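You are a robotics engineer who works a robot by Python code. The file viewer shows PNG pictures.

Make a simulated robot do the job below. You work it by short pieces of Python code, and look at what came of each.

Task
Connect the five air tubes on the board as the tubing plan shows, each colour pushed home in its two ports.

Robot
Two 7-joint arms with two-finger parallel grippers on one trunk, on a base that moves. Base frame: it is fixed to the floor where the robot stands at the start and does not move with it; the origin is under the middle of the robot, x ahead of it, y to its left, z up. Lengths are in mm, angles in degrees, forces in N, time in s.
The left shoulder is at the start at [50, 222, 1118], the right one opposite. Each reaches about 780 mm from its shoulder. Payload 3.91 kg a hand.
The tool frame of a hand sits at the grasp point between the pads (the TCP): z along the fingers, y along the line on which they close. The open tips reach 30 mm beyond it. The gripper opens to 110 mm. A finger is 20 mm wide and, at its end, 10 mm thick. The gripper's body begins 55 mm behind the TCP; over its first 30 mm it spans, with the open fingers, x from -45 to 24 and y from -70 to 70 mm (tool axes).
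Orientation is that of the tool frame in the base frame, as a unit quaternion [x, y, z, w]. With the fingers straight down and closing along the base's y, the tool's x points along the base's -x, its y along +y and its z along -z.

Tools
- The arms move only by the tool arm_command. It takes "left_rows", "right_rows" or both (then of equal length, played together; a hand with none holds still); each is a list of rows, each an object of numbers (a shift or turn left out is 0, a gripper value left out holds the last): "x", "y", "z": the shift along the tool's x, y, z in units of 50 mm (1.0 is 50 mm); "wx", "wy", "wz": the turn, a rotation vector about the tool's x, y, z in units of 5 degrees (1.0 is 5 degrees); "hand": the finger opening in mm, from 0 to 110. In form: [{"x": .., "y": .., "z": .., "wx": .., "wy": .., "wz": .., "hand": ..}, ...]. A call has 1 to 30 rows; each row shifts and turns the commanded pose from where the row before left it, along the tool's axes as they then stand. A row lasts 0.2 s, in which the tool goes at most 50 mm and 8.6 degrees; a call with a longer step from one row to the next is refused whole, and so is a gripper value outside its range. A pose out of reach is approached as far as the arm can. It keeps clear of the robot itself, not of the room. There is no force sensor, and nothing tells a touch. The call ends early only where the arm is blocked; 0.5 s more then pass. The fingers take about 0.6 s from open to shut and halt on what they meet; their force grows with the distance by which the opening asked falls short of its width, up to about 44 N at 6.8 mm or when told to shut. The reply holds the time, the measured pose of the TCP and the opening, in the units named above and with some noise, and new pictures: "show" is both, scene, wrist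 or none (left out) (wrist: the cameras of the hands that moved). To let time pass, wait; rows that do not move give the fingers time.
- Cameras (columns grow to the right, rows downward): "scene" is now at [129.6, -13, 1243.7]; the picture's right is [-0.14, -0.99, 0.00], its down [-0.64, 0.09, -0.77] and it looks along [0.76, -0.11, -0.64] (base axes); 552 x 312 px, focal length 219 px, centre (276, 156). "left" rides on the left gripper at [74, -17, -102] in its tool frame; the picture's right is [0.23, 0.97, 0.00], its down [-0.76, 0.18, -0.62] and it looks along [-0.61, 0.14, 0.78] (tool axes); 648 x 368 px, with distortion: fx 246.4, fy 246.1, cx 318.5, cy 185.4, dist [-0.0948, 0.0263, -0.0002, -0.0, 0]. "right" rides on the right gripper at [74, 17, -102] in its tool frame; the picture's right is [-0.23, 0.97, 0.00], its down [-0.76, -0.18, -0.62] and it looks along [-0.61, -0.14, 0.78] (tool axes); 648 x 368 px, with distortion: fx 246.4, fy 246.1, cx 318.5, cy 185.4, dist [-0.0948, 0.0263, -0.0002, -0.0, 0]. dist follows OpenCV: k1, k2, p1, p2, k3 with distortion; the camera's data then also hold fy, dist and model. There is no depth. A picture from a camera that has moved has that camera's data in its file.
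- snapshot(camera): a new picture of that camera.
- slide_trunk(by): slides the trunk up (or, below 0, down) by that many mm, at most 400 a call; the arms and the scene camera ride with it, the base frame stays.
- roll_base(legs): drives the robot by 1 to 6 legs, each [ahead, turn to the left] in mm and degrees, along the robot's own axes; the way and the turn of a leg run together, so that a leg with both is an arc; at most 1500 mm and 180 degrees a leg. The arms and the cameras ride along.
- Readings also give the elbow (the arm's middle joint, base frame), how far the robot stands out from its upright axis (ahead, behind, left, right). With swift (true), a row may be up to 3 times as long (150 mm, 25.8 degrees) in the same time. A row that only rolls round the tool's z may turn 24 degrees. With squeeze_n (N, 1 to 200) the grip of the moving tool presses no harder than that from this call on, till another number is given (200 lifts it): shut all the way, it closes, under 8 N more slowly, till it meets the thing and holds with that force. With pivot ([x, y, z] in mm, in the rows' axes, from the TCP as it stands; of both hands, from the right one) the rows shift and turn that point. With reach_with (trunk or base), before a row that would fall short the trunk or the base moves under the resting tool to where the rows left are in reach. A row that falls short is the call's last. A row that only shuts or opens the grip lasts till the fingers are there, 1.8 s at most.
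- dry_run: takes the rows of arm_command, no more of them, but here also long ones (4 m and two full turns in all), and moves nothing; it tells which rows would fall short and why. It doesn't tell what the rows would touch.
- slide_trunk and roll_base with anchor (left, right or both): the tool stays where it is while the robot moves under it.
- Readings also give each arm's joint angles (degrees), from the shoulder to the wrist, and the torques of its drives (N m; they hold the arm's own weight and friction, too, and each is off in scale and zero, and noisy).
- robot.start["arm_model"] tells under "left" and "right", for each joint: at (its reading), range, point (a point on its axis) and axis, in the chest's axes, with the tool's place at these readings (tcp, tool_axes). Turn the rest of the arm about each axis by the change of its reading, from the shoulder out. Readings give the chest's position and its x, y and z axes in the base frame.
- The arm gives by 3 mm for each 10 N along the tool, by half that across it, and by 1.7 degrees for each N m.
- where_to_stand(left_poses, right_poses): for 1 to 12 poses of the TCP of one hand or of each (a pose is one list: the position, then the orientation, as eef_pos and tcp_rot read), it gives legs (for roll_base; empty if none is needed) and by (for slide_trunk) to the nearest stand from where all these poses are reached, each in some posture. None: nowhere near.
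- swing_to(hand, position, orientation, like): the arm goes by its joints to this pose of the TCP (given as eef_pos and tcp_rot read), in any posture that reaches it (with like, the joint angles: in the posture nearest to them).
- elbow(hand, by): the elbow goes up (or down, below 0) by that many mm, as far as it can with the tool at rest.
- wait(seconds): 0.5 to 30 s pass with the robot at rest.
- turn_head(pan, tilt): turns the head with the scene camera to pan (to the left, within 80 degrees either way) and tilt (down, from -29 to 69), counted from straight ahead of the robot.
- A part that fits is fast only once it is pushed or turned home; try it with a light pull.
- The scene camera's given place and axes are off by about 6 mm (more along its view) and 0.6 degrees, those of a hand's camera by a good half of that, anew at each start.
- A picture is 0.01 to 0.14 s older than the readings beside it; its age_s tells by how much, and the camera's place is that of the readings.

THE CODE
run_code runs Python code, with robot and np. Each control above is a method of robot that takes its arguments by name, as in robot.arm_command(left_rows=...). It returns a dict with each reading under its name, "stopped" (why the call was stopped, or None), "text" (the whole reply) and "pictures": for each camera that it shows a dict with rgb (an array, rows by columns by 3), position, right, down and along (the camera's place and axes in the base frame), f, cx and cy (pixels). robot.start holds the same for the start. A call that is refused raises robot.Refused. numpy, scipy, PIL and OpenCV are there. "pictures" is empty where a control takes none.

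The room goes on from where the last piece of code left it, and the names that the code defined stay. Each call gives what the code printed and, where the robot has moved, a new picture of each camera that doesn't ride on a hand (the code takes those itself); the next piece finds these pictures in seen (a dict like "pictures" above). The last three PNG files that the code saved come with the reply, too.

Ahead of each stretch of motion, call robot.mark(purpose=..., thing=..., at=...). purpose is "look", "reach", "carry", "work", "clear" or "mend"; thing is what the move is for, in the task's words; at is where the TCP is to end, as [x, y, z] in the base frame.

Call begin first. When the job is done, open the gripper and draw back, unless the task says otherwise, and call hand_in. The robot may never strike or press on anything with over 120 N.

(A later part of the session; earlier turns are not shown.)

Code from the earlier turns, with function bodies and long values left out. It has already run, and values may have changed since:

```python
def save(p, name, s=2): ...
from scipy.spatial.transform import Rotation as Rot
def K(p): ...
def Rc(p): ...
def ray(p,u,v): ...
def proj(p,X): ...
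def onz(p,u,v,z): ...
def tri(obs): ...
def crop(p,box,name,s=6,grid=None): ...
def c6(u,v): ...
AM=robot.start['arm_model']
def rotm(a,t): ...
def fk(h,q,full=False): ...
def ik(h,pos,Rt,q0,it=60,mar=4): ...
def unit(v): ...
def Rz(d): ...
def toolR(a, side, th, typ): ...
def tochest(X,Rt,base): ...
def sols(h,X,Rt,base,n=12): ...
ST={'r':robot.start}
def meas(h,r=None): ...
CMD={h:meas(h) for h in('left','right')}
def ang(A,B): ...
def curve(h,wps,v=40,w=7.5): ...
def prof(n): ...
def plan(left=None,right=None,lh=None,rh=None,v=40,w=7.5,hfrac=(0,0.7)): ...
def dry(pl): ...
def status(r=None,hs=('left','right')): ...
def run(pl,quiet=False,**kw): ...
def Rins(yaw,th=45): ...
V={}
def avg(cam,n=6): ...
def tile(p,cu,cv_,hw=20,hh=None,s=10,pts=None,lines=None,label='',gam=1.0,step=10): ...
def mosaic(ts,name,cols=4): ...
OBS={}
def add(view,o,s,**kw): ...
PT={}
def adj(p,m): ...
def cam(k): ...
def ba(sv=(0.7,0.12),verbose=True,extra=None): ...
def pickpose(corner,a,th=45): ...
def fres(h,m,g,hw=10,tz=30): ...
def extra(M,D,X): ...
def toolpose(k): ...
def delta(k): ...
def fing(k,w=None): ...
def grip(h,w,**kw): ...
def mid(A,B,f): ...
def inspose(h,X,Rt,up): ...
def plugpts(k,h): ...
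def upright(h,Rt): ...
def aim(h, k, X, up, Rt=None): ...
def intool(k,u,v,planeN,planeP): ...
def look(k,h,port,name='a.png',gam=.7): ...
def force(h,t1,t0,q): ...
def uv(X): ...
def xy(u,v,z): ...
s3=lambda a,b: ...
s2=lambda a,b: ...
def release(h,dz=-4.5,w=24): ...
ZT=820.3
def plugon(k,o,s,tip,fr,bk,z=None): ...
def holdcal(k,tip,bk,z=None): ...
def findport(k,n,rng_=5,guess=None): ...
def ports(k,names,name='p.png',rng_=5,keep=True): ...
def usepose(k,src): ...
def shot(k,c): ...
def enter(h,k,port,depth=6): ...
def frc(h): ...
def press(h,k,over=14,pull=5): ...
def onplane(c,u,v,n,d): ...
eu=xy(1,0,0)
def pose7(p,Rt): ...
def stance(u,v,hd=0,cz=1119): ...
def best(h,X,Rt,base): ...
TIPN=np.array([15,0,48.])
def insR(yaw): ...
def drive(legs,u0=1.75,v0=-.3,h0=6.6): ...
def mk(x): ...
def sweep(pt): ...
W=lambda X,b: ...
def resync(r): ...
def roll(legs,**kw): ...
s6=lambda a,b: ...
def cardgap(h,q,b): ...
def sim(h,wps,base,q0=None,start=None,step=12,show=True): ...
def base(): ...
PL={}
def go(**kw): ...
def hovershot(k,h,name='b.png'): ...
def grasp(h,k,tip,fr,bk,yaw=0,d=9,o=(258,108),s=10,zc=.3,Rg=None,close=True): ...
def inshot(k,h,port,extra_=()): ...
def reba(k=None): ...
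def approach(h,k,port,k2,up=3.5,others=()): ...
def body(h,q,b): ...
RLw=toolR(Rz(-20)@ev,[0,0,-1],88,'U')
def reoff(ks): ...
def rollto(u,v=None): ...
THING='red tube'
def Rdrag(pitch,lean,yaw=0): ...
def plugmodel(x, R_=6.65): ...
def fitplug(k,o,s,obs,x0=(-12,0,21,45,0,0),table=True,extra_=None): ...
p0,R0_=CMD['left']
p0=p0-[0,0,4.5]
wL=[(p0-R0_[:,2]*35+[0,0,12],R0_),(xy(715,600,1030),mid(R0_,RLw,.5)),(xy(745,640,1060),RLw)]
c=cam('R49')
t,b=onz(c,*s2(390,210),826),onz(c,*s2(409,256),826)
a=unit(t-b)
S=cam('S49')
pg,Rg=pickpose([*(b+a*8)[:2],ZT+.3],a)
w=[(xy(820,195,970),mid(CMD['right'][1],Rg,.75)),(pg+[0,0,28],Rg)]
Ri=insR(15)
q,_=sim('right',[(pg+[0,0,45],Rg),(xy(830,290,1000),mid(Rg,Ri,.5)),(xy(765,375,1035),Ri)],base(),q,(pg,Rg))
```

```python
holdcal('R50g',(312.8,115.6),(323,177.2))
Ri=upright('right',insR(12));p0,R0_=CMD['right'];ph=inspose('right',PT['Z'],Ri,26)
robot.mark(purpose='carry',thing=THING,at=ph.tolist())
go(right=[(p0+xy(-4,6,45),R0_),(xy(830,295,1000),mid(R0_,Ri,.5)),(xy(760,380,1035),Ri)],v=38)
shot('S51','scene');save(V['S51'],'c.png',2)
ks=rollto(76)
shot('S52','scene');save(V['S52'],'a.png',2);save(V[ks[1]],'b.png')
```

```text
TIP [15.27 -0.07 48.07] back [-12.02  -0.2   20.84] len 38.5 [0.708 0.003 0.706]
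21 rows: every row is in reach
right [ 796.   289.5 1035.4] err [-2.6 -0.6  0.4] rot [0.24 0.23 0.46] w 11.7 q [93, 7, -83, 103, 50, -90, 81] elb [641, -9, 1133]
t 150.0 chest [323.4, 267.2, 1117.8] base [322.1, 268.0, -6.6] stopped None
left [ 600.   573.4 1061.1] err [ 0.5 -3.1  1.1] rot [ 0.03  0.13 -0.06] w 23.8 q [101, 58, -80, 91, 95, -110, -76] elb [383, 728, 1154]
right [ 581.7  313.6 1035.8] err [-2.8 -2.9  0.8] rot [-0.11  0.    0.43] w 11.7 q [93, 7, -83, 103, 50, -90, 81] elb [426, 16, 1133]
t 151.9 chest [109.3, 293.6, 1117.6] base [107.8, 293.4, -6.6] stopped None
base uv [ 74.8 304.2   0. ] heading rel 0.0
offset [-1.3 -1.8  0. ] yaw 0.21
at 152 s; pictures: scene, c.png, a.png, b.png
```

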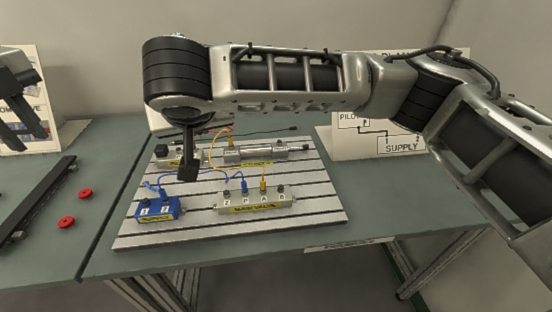

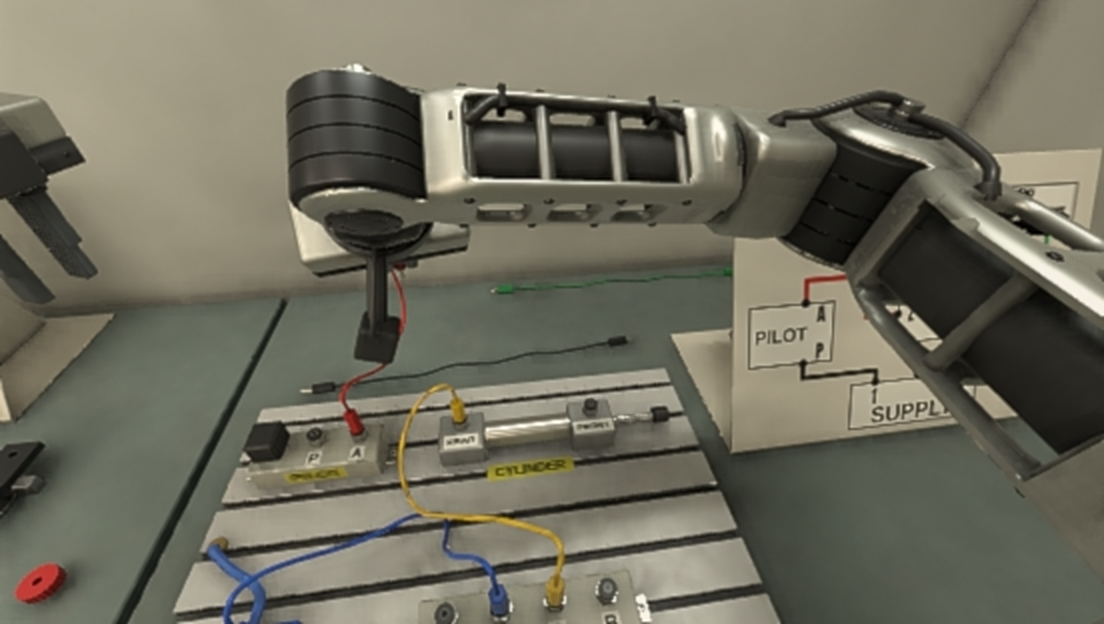

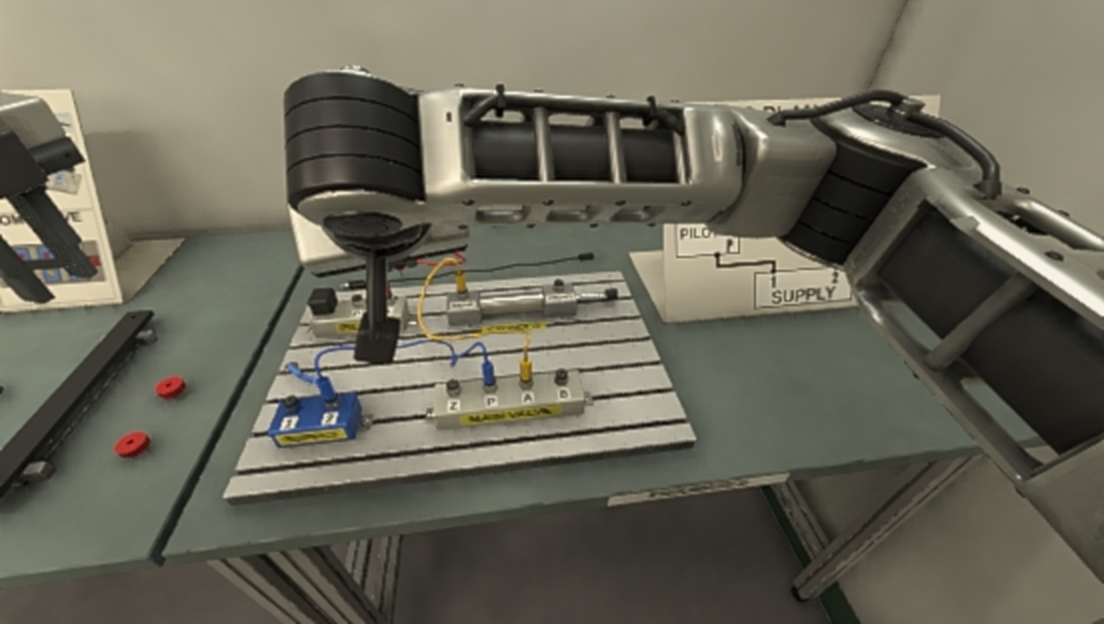

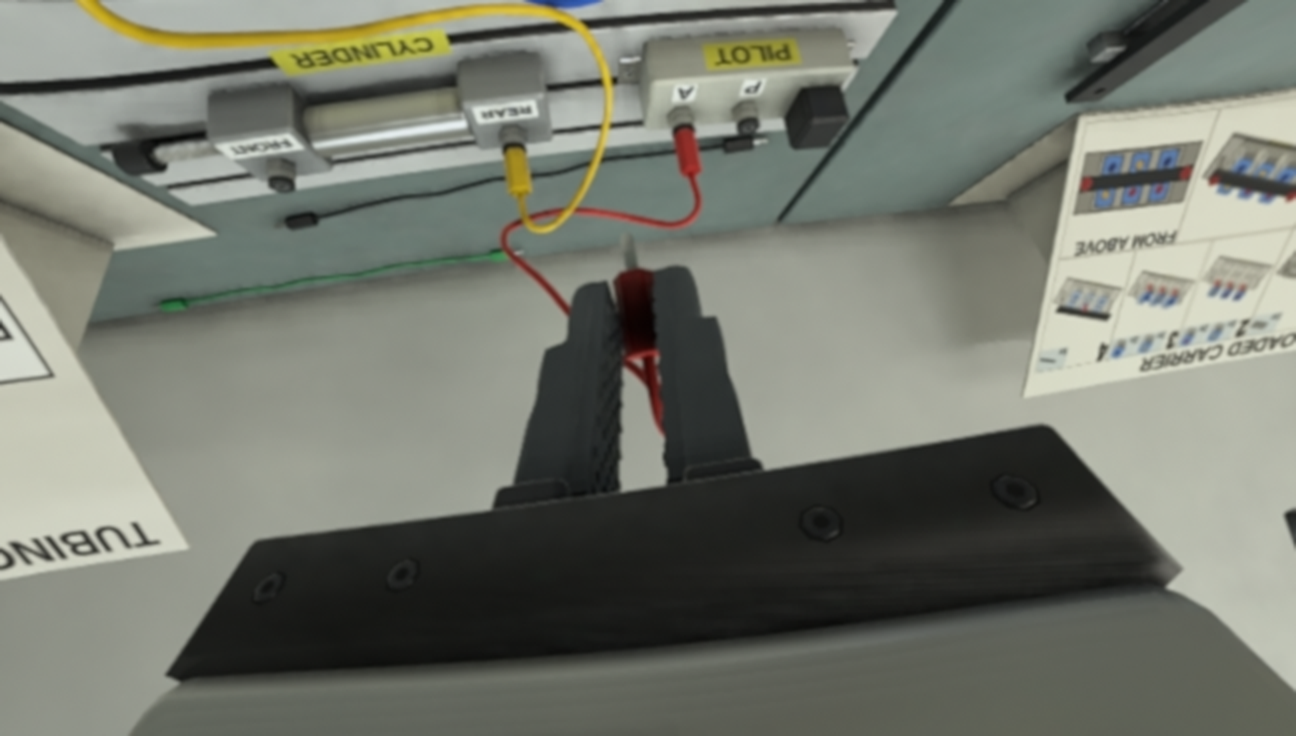

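```python
go(right=[(ph+xy(3,3,25),Ri),(ph,Ri)],v=30)
inshot('R53','right','Z',['B']);save(V['R53'],'a.png')
```

```text
6 rows: every row is in reach
right [528.3 282.5 953.4] err [-0.8 -2.2  1.1] rot [0.04 0.01 0.36] w 11.7 q [84, 14, -92, 119, 39, -92, 92] elb [418, -18, 1090]
t 153.6 chest [108.7, 292.9, 1119.6] base [106.9, 290.5, -6.3] stopped None
Z [307.5  78.3] score 27.2 d [-0.3  1.7]
B [118.  104.7] score 18.3 d [0.6 0.6]
at 154 s; pictures: scene, b.png, p.png, a.png
```

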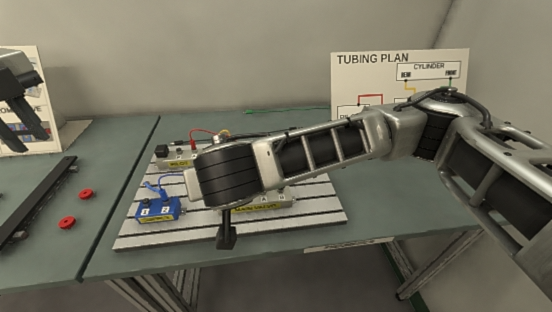

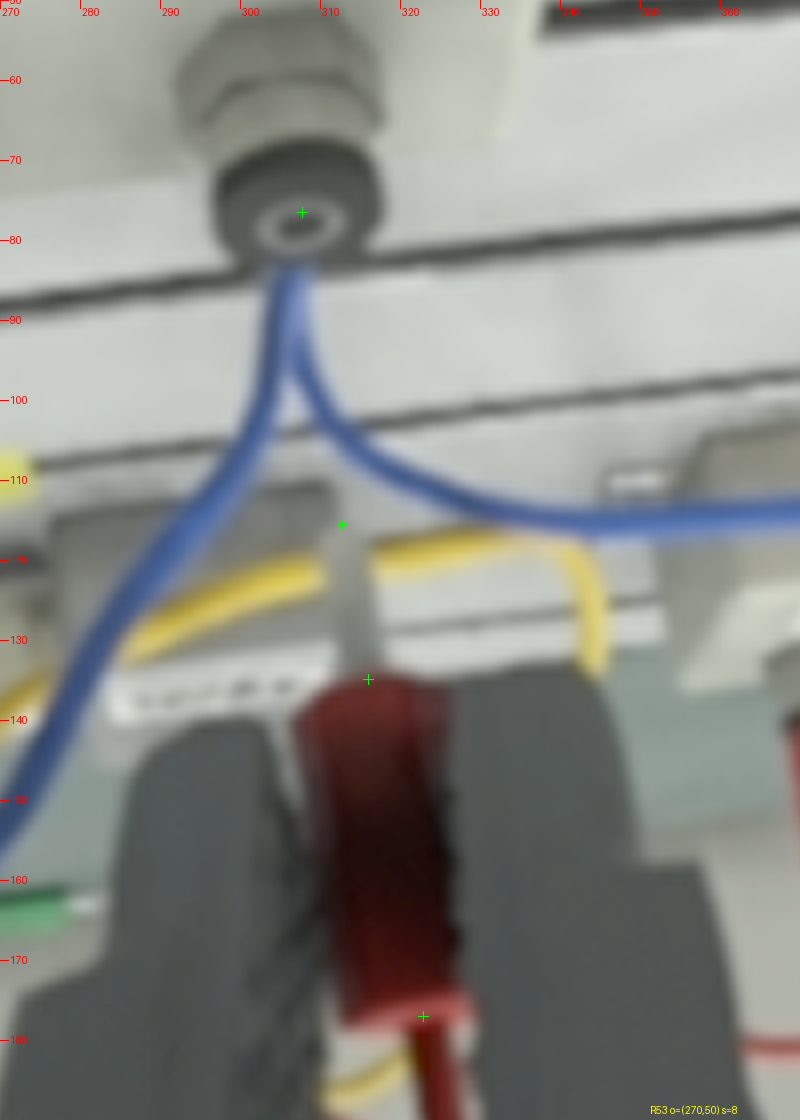

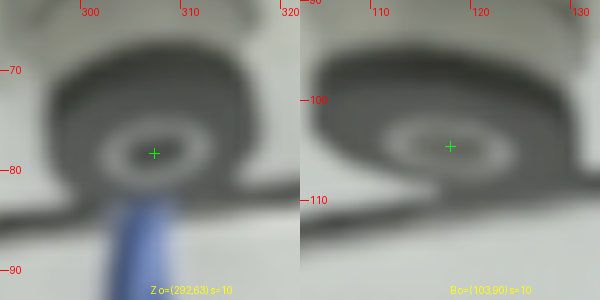

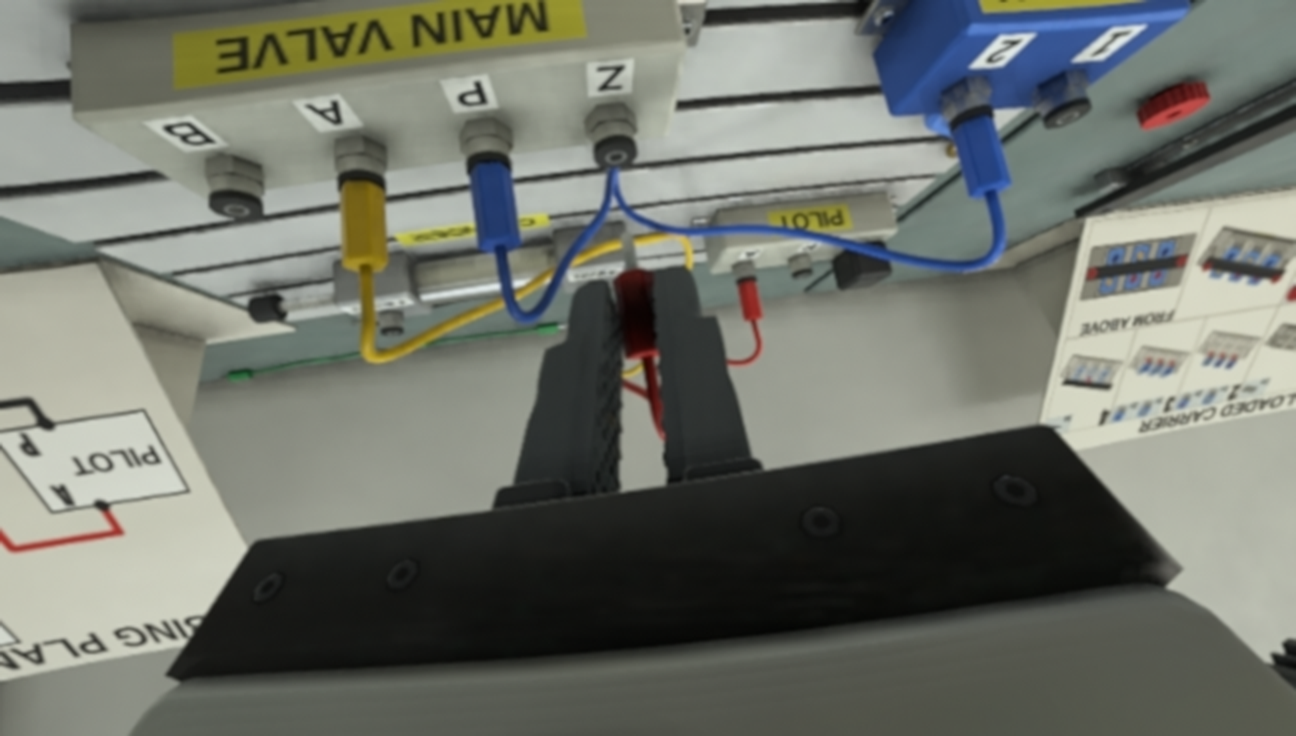

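```python
print('blue dip',uv(tri([(cam('S35'),226.2,184.7),(cam('R53'),306,81),(cam('S49'),*s3(672,828))])[0]).round())
OBS[('R53','Z')]=(307.5,78.3);OBS[('R53','B')]=(118,104.7);V['R53']['sv']=(1.0,.25);ports('R53',['S1']);reba('R53')
approach('right','R53','Z','R54',others=['B','S1'])
```

```text
blue dip [571. 353. 852.]
S1 [533.4  58.6] score 10.0 d [-3.   2.6]
R53 [-0.05 -0.11 -1.08  0.13  0.19 -0.12]
3 rows: every row is in reach
right [529.5 283.7 929.4] err [-0.9 -1.4 -0.3] rot [-0.14  0.11  0.32] w 11.7 q [82, 14, -94, 118, 35, -91, 93] elb [416, -17, 1076]
t 154.7 chest [108.7, 293.0, 1119.6] base [106.9, 290.5, -6.3] stopped None
tip - port [0.9 0.3 3.4] torques [10.36, 1.51, 5.07, 1.57, -0.83, 0.02, -0.09]
Z [310.6 110.2] score 8.5 d [-0.8  0.3]
B [115.6 138.4] score 8.7 d [ 0.3 -0.7]
S1 [541.2  86.5] score 2.7 d [-3.7  1.7]
R54 [ 0.26  0.23 -1.15  0.03  0.15 -0.12]
tip-port [-0.3   0.89  3.83]
at 155 s; pictures: scene, b.png, p.png
```

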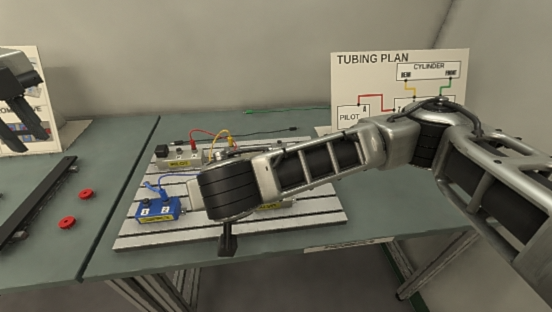

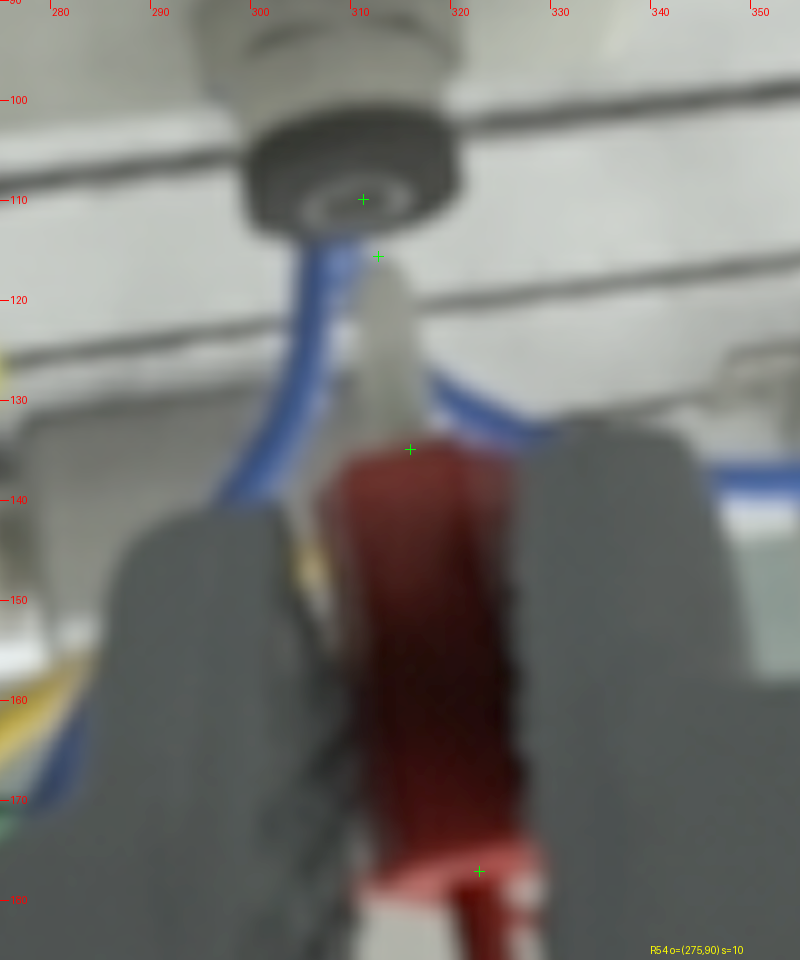

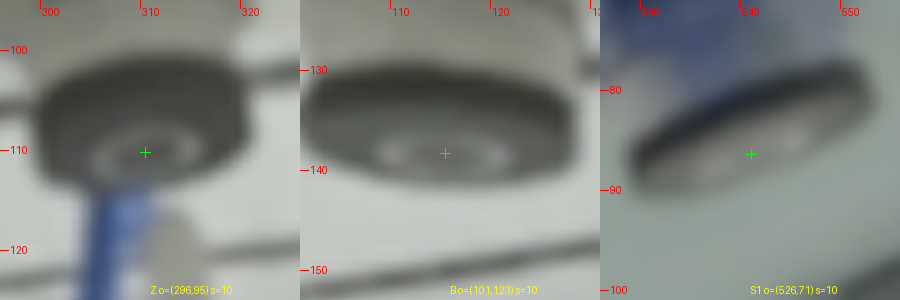

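```python
enter('right','R54','Z');print(frc('right'));look('R55','right','Z','b.png')
```

```text
tip-port [-0.3   0.89  3.83]
right [530.4 283.4 920.6] err [-0.3 -0.8  0.7] rot [ 0.19 -0.28  0.46] w 11.7 q [81, 14, -95, 118, 33, -90, 93] elb [415, -19, 1071]
t 155.6 chest [108.6, 293.0, 1119.7] base [106.9, 290.6, -6.3] stopped None
[-0.8  1.1  3.8]
tip - port [ 1.4 -0.3 -5.7] torques [9.07, 2.33, 3.71, 0.9, -0.13, -0.27, -0.09]
at 156 s; pictures: scene, b.png
```

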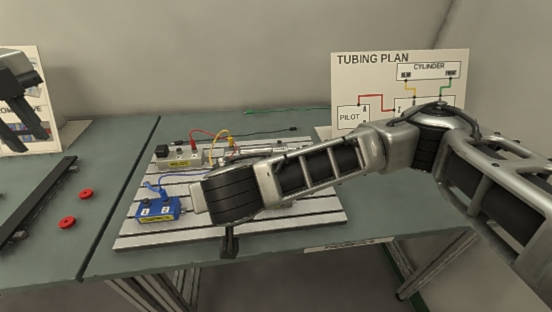

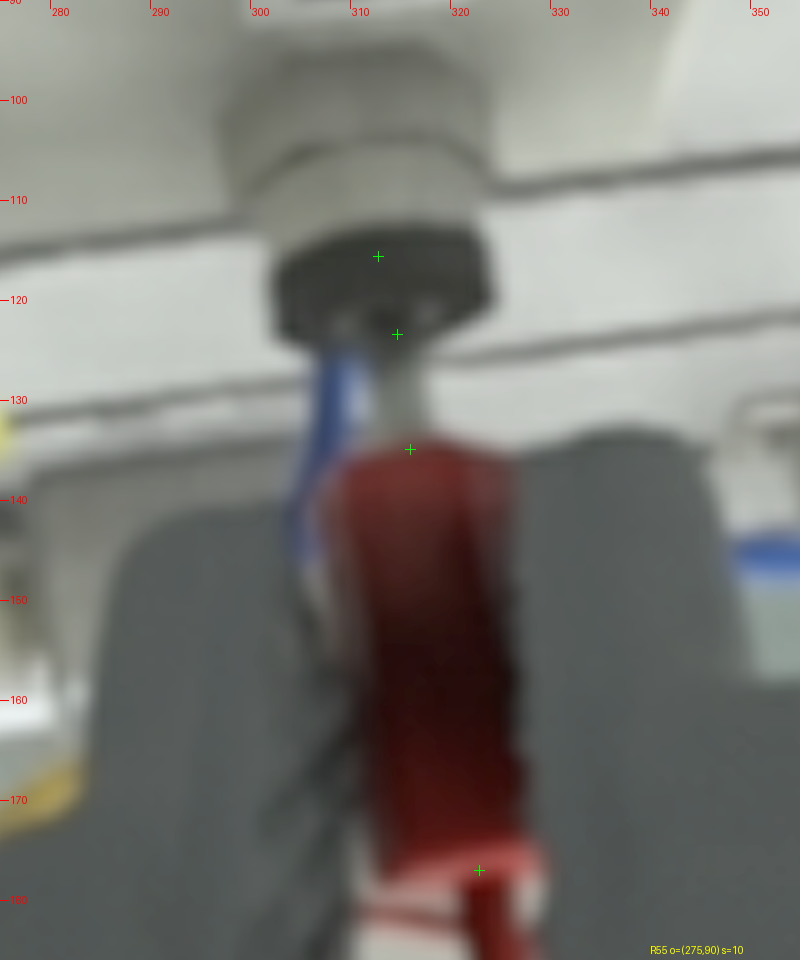

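```python
press('right','R56',over=11.5,pull=5)
```

```text
right [528.8 284.  910.8] err [-1.9 -0.2 10.4] rot [ 0.36 -1.51  0.5 ] w 11.7 q [80, 14, -97, 117, 31, -89, 95] elb [414, -15, 1066]
t 156.7 chest [108.0, 292.5, 1118.4] base [106.8, 290.5, -6.3] stopped None
press force [ 0.3 -1.7 20.6]
right [530.3 283.  913.1] err [-0.4 -1.2 -3.8] rot [0.07 0.43 0.67] w 11.7 q [81, 14, -96, 117, 33, -89, 94] elb [415, -20, 1067]
t 157.8 chest [109.3, 292.5, 1117.8] base [106.9, 290.6, -6.3] stopped None
pull force [ 3.6  4.3 -9.5]
at 158 s; pictures: scene, a.png
```

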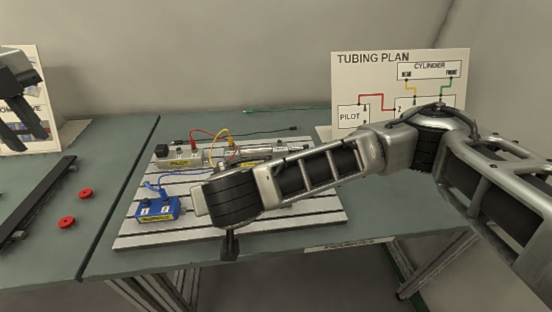

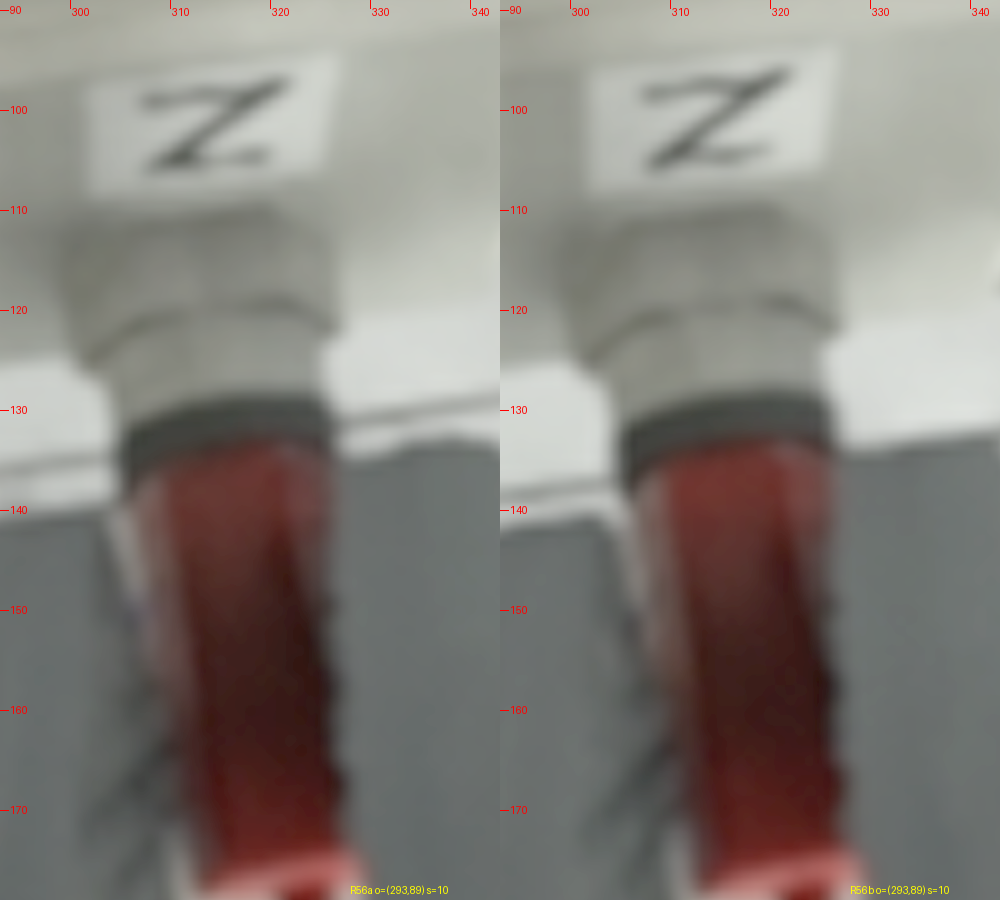

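```python
b,a=PL['grnL'];bF=stance(292,304,0,1118);sh=xy(292-75,0,0)
p0,R0_=CMD['right'];p0=p0-[0,0,4.5]
def Rpk(az,th=45): return toolR(Rz(az)@eu,[0,0,-1],th,'U')
pre=xy(850,270,1010);Rpre=Rpk(58,55);Rm=toolR(Rz(-55)@eu,[0,0,-1],95,'U')
wR=[(p0-R0_[:,2]*40+[0,0,12],R0_),(xy(505,300,1050),mid(R0_,Rm,.55)),(xy(570,260,1060),mid(Rm,Rpre,.25)),(pre-sh,Rpre)]
q,_=sim('right',wR,base())
for yw in(-24,-30,-36):
    pg,Rg=pickpose([*(b+a*9)[:2],ZT+.3],Rz(yw)@a);q2,_=sim('right',[(pg+xy(-15,10,70),Rg),(pg+[0,0,26],Rg),(pg,Rg)],bF,q,(pre,Rpre))
Ri=insR(55);Rh=toolR(Rz(-25)@eu,[0,0,-1],80,'U');ph=PT['FRONT']+[0,0,26]-Ri@TIPN
sim('right',[(pg+xy(-10,20,35),Rg),(xy(860,465,950),mid(Rg,Rh,.5)),(xy(790,340,1030),Rh),(ph+xy(15,15,30),Ri),(ph,Ri),(ph-[0,0,54],Ri)],bF,q2,(pg,Rg))
```

```text
right [467. 338. 953.] [84, 13, -92, 124, 38, -97, 96] worst 0.1 elb [ 419.   34. 1086.] card 265
right [ 505.  300. 1050.] [99, 28, -80, 108, 89, -80, 6] worst 0.0 elb [ 396.  -38. 1164.] card 276
right [ 570.  260. 1060.] [102, 20, -82, 82, 96, -96, -89] worst 0.0 elb [ 407.    0. 1178.] card 202
right [ 633.  270. 1010.] [108, 35, -107, 92, 95, -49, -168] worst 104.6 elb [ 370.  -73. 1191.] card 131
right [946. 272. 919.] [125, 29, -143, 78, 100, -4, -168] worst 214.9 elb [ 568.  -54. 1257.] card 0
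right [961. 262. 875.] [88, 43, -94, 70, 60, -29, -168] worst 233.0 elb [ 574. -106. 1109.] card -46
right [961. 262. 849.] [84, 0, -141, 19, 7, 50, -80] worst 233.3 elb [ 636.   94. 1071.] card -9
right [945. 273. 919.] [117, 28, -141, 75, 99, -11, -168] worst 186.4 elb [ 587.  -49. 1227.] card -11
right [960. 263. 875.] [115, 24, -143, 70, 101, -3, -168] worst 190.8 elb [ 600.  -31. 1218.] card -31
right [960. 263. 849.] [112, 22, -143, 67, 102, 1, -168] worst 192.4 elb [ 608.  -19. 1206.] card -43
right [944. 274. 919.] [111, 25, -135, 72, 100, -15, -168] worst 224.6 elb [ 605.  -32. 1202.] card -25
right [959. 264. 875.] [109, 22, -143, 67, 102, -8, -168] worst 152.5 elb [ 613.  -19. 1192.] card -47
right [959. 264. 849.] [107, 19, -143, 64, 104, -4, -168] worst 154.7 elb [ 620.   -4. 1184.] card -45
right [949. 284. 884.] [107, 21, -139, 67, 102, -10, -168] worst 151.6 elb [ 617.  -10. 1188.] card -40
right [860. 465. 950.] [98, -17, -107, 45, 92, -59, -128] worst 129.1 elb [ 619.  187. 1151.] card -4
right [ 790.  340. 1030.] [113, 0, -105, 68, 107, -86, -90] worst 0.0 elb [ 618.  103. 1229.] card 164
right [687. 201. 981.] [111, 61, -114, 133, 76, -37, 26] worst 0.1 elb [ 496. -169. 1168.] card 65
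right [672. 186. 951.] [107, 65, -117, 136, 68, -34, 26] worst 0.0 elb [ 480. -181. 1151.] card 52
right [672. 186. 897.] [97, 63, -119, 134, 53, -30, 33] worst 0.1 elb [ 491. -176. 1126.] card 39
at 158 s; pictures: none, as the robot has not moved
```

```python
Rr=mid(R0_,toolR(Rz(-100)@eu,[0,0,-1],90,'U'),.35);wR=[(p0-R0_[:,2]*40+[0,0,12],R0_),(xy(505,290,1040),Rr)]
q,_=sim('right',wR,base())
pre=xy(850,275,1020);Rpre=Rpk(58,50)
qs,e1,e2=ik('right',*tochest(pre-sh,Rpre,base()),[105,25,-110,85,-80,45,0]);print(qs.round(),e1,e2)
bN=base()
def swingpath(h,q0,q1,b):
    for t in np.linspace(0,1,9):
        qq=q0+(q1-q0)*t;p=fk(h,qq)[0];print('   ',uv(Rz(b[2])@p+[b[0],b[1],b[3]]).round(),'card',round(cardgap(h,qq,b)),'lowest',round(min((P_[:,2]-r).min() for P_,r in body(h,qq,b))))
swingpath('right',q,qs,bN);print('at FAR',cardgap('right',qs,bF))
for yw in(-22,-28,-34):
    pg,Rg=pickpose([*(b+a*9)[:2],ZT+.3],Rz(yw)@a);q2,_=sim('right',[(pg+xy(-15,10,70),Rg),(pg+[0,0,26],Rg),(pg,Rg)],bF,qs,(pre,Rpre))
Ri=insR(50);Rh=toolR(Rz(-30)@eu,[0,0,-1],100,'U');Rh=mid(Rg,insR(-30),.6);ph=PT['FRONT']+[0,0,26]-Ri@TIPN
sim('right',[(pg+xy(-10,20,35),Rg),(xy(860,465,950),mid(Rg,Rh,.5)),(xy(790,340,1030),mid(Rh,Ri,.3)),(ph+xy(15,15,30),Ri),(ph,Ri),(ph-[0,0,54],Ri)],bF,q2,(pg,Rg))
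```

```text
right [467. 338. 953.] [84, 13, -92, 124, 38, -97, 96] worst 0.1 elb [ 419.   34. 1086.] card 265
right [ 505.  290. 1040.] [95, 26, -78, 115, 73, -88, 51] worst 0.0 elb [ 400.  -32. 1147.] card 274
[ 106.   30. -104.   87.  -73.   45.   -5.] 0.05052672855805167 0.006558321301430118
    [ 505.  290. 1040.] card 291 lowest 1006
    [ 570.  319. 1082.] card 277 lowest 1047
    [ 611.  340. 1134.] card 275 lowest 1056
    [ 623.  359. 1179.] card 246 lowest 1060
    [ 614.  377. 1198.] card 235 lowest 1060
    [ 598.  388. 1183.] card 237 lowest 1060
    [ 592.  381. 1136.] card 246 lowest 1060
    [ 604.  345. 1074.] card 222 lowest 1038
    [ 633.  275. 1020.] card 155 lowest 991
at FAR 68.90972216407737
right [947. 272. 919.] [83, 13, -90, 41, -58, 53, -55] worst 0.0 elb [ 634.   33. 1084.] card -12
right [962. 262. 875.] [79, 5, -86, 21, -55, 57, -69] worst 0.2 elb [ 635.   78. 1060.] card -11
right [962. 262. 849.] [76, -2, -84, 8, -53, 59, -76] worst 1.1 elb [ 631.  110. 1050.] card 0
right [946. 273. 919.] [84, 16, -93, 49, -61, 46, -44] worst 0.0 elb [ 632.   17. 1089.] card -11
right [961. 263. 875.] [79, 11, -90, 35, -59, 48, -55] worst 0.1 elb [ 632.   44. 1061.] card -14
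right [961. 263. 849.] [76, 9, -89, 30, -58, 47, -59] worst 0.0 elb [ 631.   57. 1047.] card -13
right [944. 274. 919.] [86, 18, -97, 55, -66, 40, -31] worst 0.0 elb [ 630.    7. 1097.] card -6
right [959. 264. 875.] [80, 14, -94, 44, -63, 41, -42] worst 0.1 elb [ 631.   27. 1066.] card -15
right [959. 264. 849.] [77, 13, -93, 40, -62, 40, -46] worst 0.0 elb [ 629.   36. 1051.] card -15
right [949. 284. 884.] [82, 14, -97, 49, -65, 38, -36] worst 0.0 elb [ 632.   27. 1075.] card -14
right [860. 465. 950.] [98, -16, -108, 42, -75, 57, -28] worst 0.0 elb [ 621.  182. 1150.] card 10
right [ 790.  340. 1030.] [123, 7, -114, 94, -91, 61, -58] worst 0.0 elb [ 597.   61. 1271.] card 158
right [686. 202. 981.] [136, 48, -143, 136, -121, 22, -125] worst 0.0 elb [ 498. -130. 1258.] card 69
right [671. 187. 951.] [130, 54, -143, 139, -131, 25, -123] worst 0.1 elb [ 494. -153. 1223.] card 56
right [671. 187. 897.] [112, 56, -137, 136, -148, 27, -117] worst 0.1 elb [ 512. -157. 1173.] card 43
at 158 s; pictures: none, as the robot has not moved
```

```python
def scan(h,X,Rt,b,q0):
    q,e1,e2=ik(h,*tochest(X,Rt,b),q0)
    if e1>1: return None
    out=[];rg=np.array(AM[h]['range'])
    for sg in(1,-1):
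        qq=q.copy();prev=None
        for i in range(40):
            p,Rr,pts,axs=fk(h,qq,True);J=np.vstack([np.cross(axs,p-pts).T/200,axs.T]);n=np.linalg.svd(J)[2][-1]
            n=n*sg*np.sign(n[2]) if prev is None else n*np.sign(n@prev);prev=n
            q2,e1,e2=ik(h,*tochest(X,Rt,b),qq+n*7,it=10)
            if e1>1 or np.abs(q2-qq).max()<1:break
            qq=q2;out.append((cardgap(h,qq,b),qq.copy()))
    return sorted(out,key=lambda x:x[1][2])
for vb,hd,ub in[(304,0,294),(335,0,294)]:
  bF=stance(ub,vb,hd,1118)
  for th in(45,52):
    for yw in(-28,-36,-44):
        pg,Rg=pickpose([*(b+a*9)[:2],ZT+.3],Rz(yw)@a,th);o=scan('right',pg+[0,0,10],Rg,bF,[80,14,-94,44,-63,41,-42])
        if o: print(vb,th,yw,[(int(x[1][2]),int(x[0])) for x in o[::6]],'J4',int(o[0][1][3]),o[0][1].round().astype(int).tolist())
        else: print(vb,th,yw,'no')
```

```text
304 45 -28 [(-143, 2), (-119, -8), (-93, -13), (-60, -10), (-31, 1), (-2, 21)] J4 34 [91, 4, -143, 34, 8, 40, -77]
304 45 -36 [(-143, 6), (-126, -4), (-104, -14), (-72, -16), (-43, -5), (-14, 18), (11, 42)] J4 45 [95, 6, -143, 45, 5, 28, -69]
304 45 -44 [(-143, 14), (-128, 4), (-108, -7), (-76, -13), (-47, -3), (-18, 23)] J4 52 [97, 7, -143, 53, -3, 18, -55]
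304 52 -28 [(-143, 22), (-119, 15), (-87, 10), (-59, 12), (-29, 21), (0, 35)] J4 25 [89, 0, -143, 26, -3, 47, -66]
304 52 -36 [(-142, 22), (-119, 10), (-89, 2), (-60, 4), (-31, 19), (-1, 42)] J4 38 [94, 2, -143, 38, -8, 36, -55]
304 52 -44 [(-143, 29), (-125, 16), (-96, 4), (-67, 3), (-37, 17), (-8, 45)] J4 45 [97, 3, -143, 46, -17, 27, -40]
335 45 -28 [(-142, 8), (-118, -2), (-92, -8), (-59, -4), (-30, 8), (-1, 29)] J4 36 [91, 8, -143, 36, 8, 41, -80]
335 45 -36 [(-143, 11), (-125, 1), (-102, -8), (-71, -10), (-42, 1), (-13, 26), (14, 53)] J4 47 [95, 10, -143, 47, 6, 29, -73]
335 45 -44 [(-143, 19), (-130, 9), (-110, 0), (-79, -7), (-49, 0), (-21, 25), (7, 59)] J4 54 [98, 11, -143, 55, 0, 19, -60]
335 52 -28 [(-143, 26), (-119, 18), (-87, 13), (-58, 16), (-29, 27), (0, 44)] J4 29 [91, 4, -143, 30, -2, 47, -69]
335 52 -36 [(-143, 28), (-123, 16), (-93, 7), (-64, 8), (-35, 22), (-6, 46)] J4 41 [95, 6, -143, 41, -7, 36, -59]
335 52 -44 [(-143, 34), (-124, 20), (-95, 9), (-66, 8), (-36, 24), (-8, 53)] J4 48 [98, 7, -143, 48, -15, 27, -44]
at 158 s; pictures: none, as the robot has not moved
```

```python
pre=xy(865,320,1010);Rpre=Rpk(60,54)
qs,e1,e2=ik('right',*tochest(pre-sh,Rpre,base()),[118,12,-138,75,-40,35,-30]);print(qs.round(),e1,e2)
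swingpath('right',q,qs,bN);bF=stance(293,304,0,1118);print('at FAR',cardgap('right',qs,bF))
pg,Rg=pickpose([*(b+a*9)[:2],ZT+.3],Rz(-29)@a,54);q2,_=sim('right',[(pg+xy(-15,30,70),Rg),(pg+[0,0,24],Rg),(pg,Rg)],bF,qs,(pre,Rpre))
robot.mark(purpose='clear',thing=THING,at=wR[-1][0].tolist())
release('right',w=22);go(right=wR,v=40)
shot('S57','scene');tile(V['S57'],240,170,130,75,6).save('a.png')
```

```text
[ 120.   11. -132.   75.  -34.   35.  -25.] 0.048683600788652616 0.015212549339761848
    [ 505.  290. 1040.] card 291 lowest 1006
    [ 560.  326. 1059.] card 281 lowest 1025
    [ 602.  356. 1085.] card 280 lowest 1036
    [ 626.  383. 1109.] card 250 lowest 1048
    [ 634.  406. 1120.] card 236 lowest 1058
    [ 631.  420. 1111.] card 239 lowest 1045
    [ 628.  415. 1082.] card 253 lowest 1024
    [ 632.  383. 1043.] card 235 lowest 1009
    [ 648.  320. 1010.] card 180 lowest 980
at FAR 110.377938621348
right [948. 297. 921.] [97, 4, -125, 39, -32, 46, -46] worst 0.0 elb [ 640.   78. 1141.] card 41
right [963. 267. 875.] [88, 2, -122, 26, -31, 50, -56] worst 0.2 elb [ 640.   88. 1096.] card 22
right [963. 267. 851.] [84, 0, -121, 20, -30, 51, -59] worst 0.1 elb [ 638.  101. 1075.] card 22
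7 rows: every row is in reach
right [ 534.1  228.4 1040.1] err [-0.9 -1.6  0.1] rot [-0.03 -0.29  0.12] w 21.7 q [94, 26, -77, 115, 72, -88, 51] elb [392, -77, 1139]
t 161.1 chest [109.1, 292.2, 1120.0] base [106.9, 290.5, -6.3] stopped None
at 161 s; pictures: scene, a.png
```

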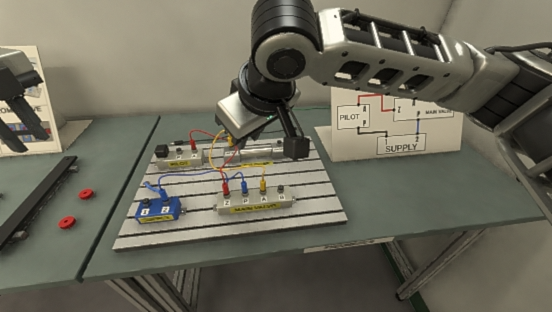

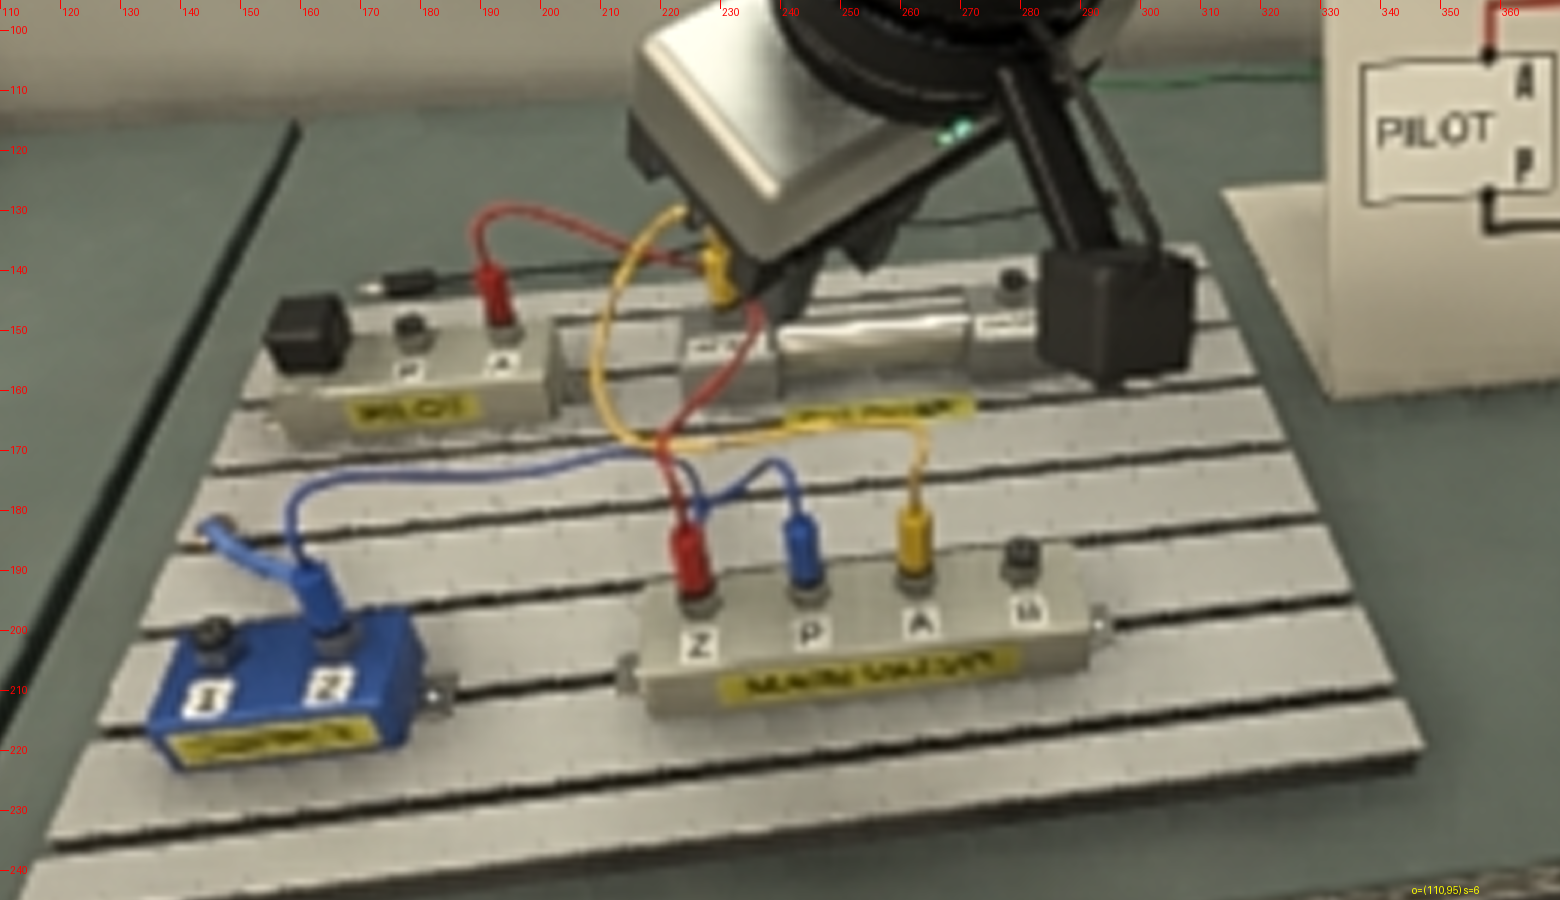

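```python
s=robot.snapshot(camera='scene')['pictures']['scene']
from PIL import Image
Image.fromarray(s['rgb']).resize((552*3,312*3),Image.LANCZOS).save('a.png')
print(uv(pre),np.round(qs),sh, PL)
```

```text
[ 865.  320. 1010.] [ 120.   11. -132.   75.  -34.   35.  -25.] [215.56189014 -24.94136166   0.        ] {'yelR': (array([921.0589197,  88.6881912, 826.       ]), array([-0.07175772, -0.99742209,  0.        ])), 'grnL': (array([991.35128471, 153.41174009, 826.        ]), array([0.10695323, 0.99426405, 0.        ])), 'redL': (array([908.04023882, -92.24982058, 826.        ]), array([0.04696738, 0.99889642, 0.        ])), 'blkR': (array([838.76253935,  48.86453786, 826.        ]), array([-0.05056684, -0.99872068,  0.        ]))}
at 161 s; pictures: a.png
```

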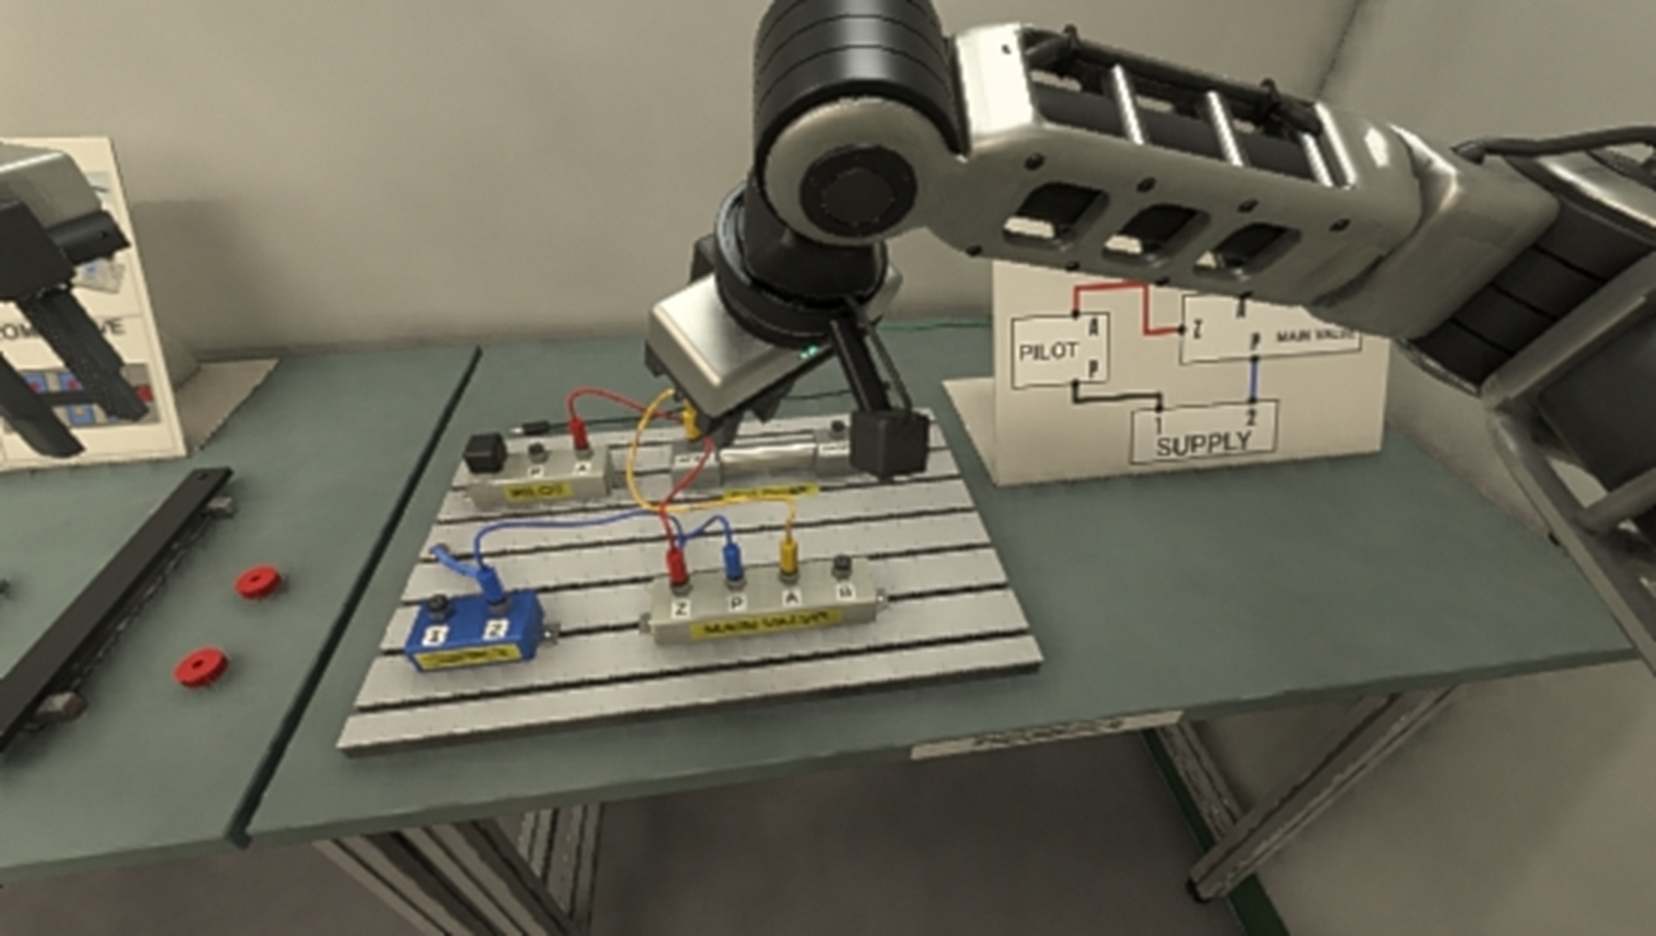

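```python
THING='green tube'
robot.mark(purpose='reach',thing=THING,at=pre.tolist())
r=robot.swing_to(hand='right',position=(pre-sh).tolist(),orientation=Rot.from_matrix(Rpre).as_quat().tolist(),like=[float(x) for x in qs])
ST['r']=r;CMD['right']=(pre-sh,Rpre);status(r,['right']);print(r['stopped'])
print('card now',cardgap('right',np.array(r['right_joint angles']),base()),'at FAR',cardgap('right',np.array(r['right_joint angles']),stance(293,304,0,base()[3])))
```

```text
right [ 680.7  243.1 1009.6] err [ 0.2 -0.3 -0.4] rot [ 0.05  0.05 -0.14] w 21.7 q [119, 11, -130, 74, -36, 36, -24] elb [390, -6, 1252]
t 164.5 chest [108.5, 292.8, 1116.8] base [106.9, 290.5, -6.3] stopped None
None
card now 181.27928600881768 at FAR 109.56517626189415
at 164 s; pictures: scene
```

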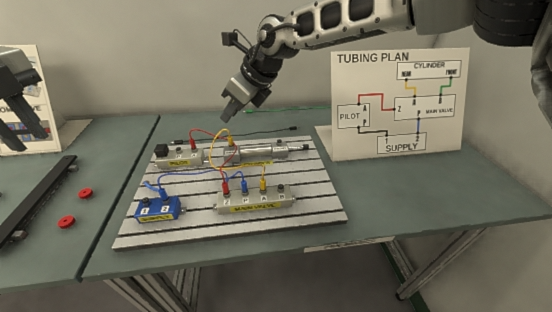

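```python
ks=rollto(293);print(ks)
save(V[ks[1]],'a.png')
b,a=PL['grnL'];pg,Rg=pickpose([*(b+a*9)[:2],ZT+.3],Rz(-29)@a,54)
print('card',cardgap('right',np.array(ST['r']['right_joint angles']),base()))
sim('right',[(pg+xy(-15,30,70),Rg),(pg+[0,0,24],Rg),(pg,Rg)],base())
```

```text
left [ 815.9  549.5 1061.4] err [-1.1  3.2  1.4] rot [-0.07  0.07  0.13] w 23.8 q [101, 58, -80, 91, 95, -110, -76] elb [598, 703, 1153]
right [ 897.4  217.7 1010. ] err [-0.   3.3  0. ] rot [-0.    0.14  0.28] w 21.7 q [119, 11, -130, 74, -36, 36, -24] elb [605, -30, 1249]
t 166.5 chest [325.8, 267.8, 1116.4] base [329.6, 267.0, -6.7] stopped None
base uv [292.9 303.5   0. ] heading rel -0.1
offset [-0.6  3.9  0. ] yaw 0.17
['Lr38', 'Rr38']
card 108.44941947594918
right [948. 297. 921.] [96, 4, -124, 39, -34, 47, -45] worst 0.0 elb [ 640.   78. 1138.] card 40
right [963. 267. 875.] [88, 2, -121, 25, -32, 50, -55] worst 0.2 elb [ 640.   88. 1094.] card 22
right [963. 267. 851.] [84, -1, -120, 19, -32, 51, -59] worst 0.1 elb [ 637.  101. 1073.] card 22
at 166 s; pictures: scene, a.png
```

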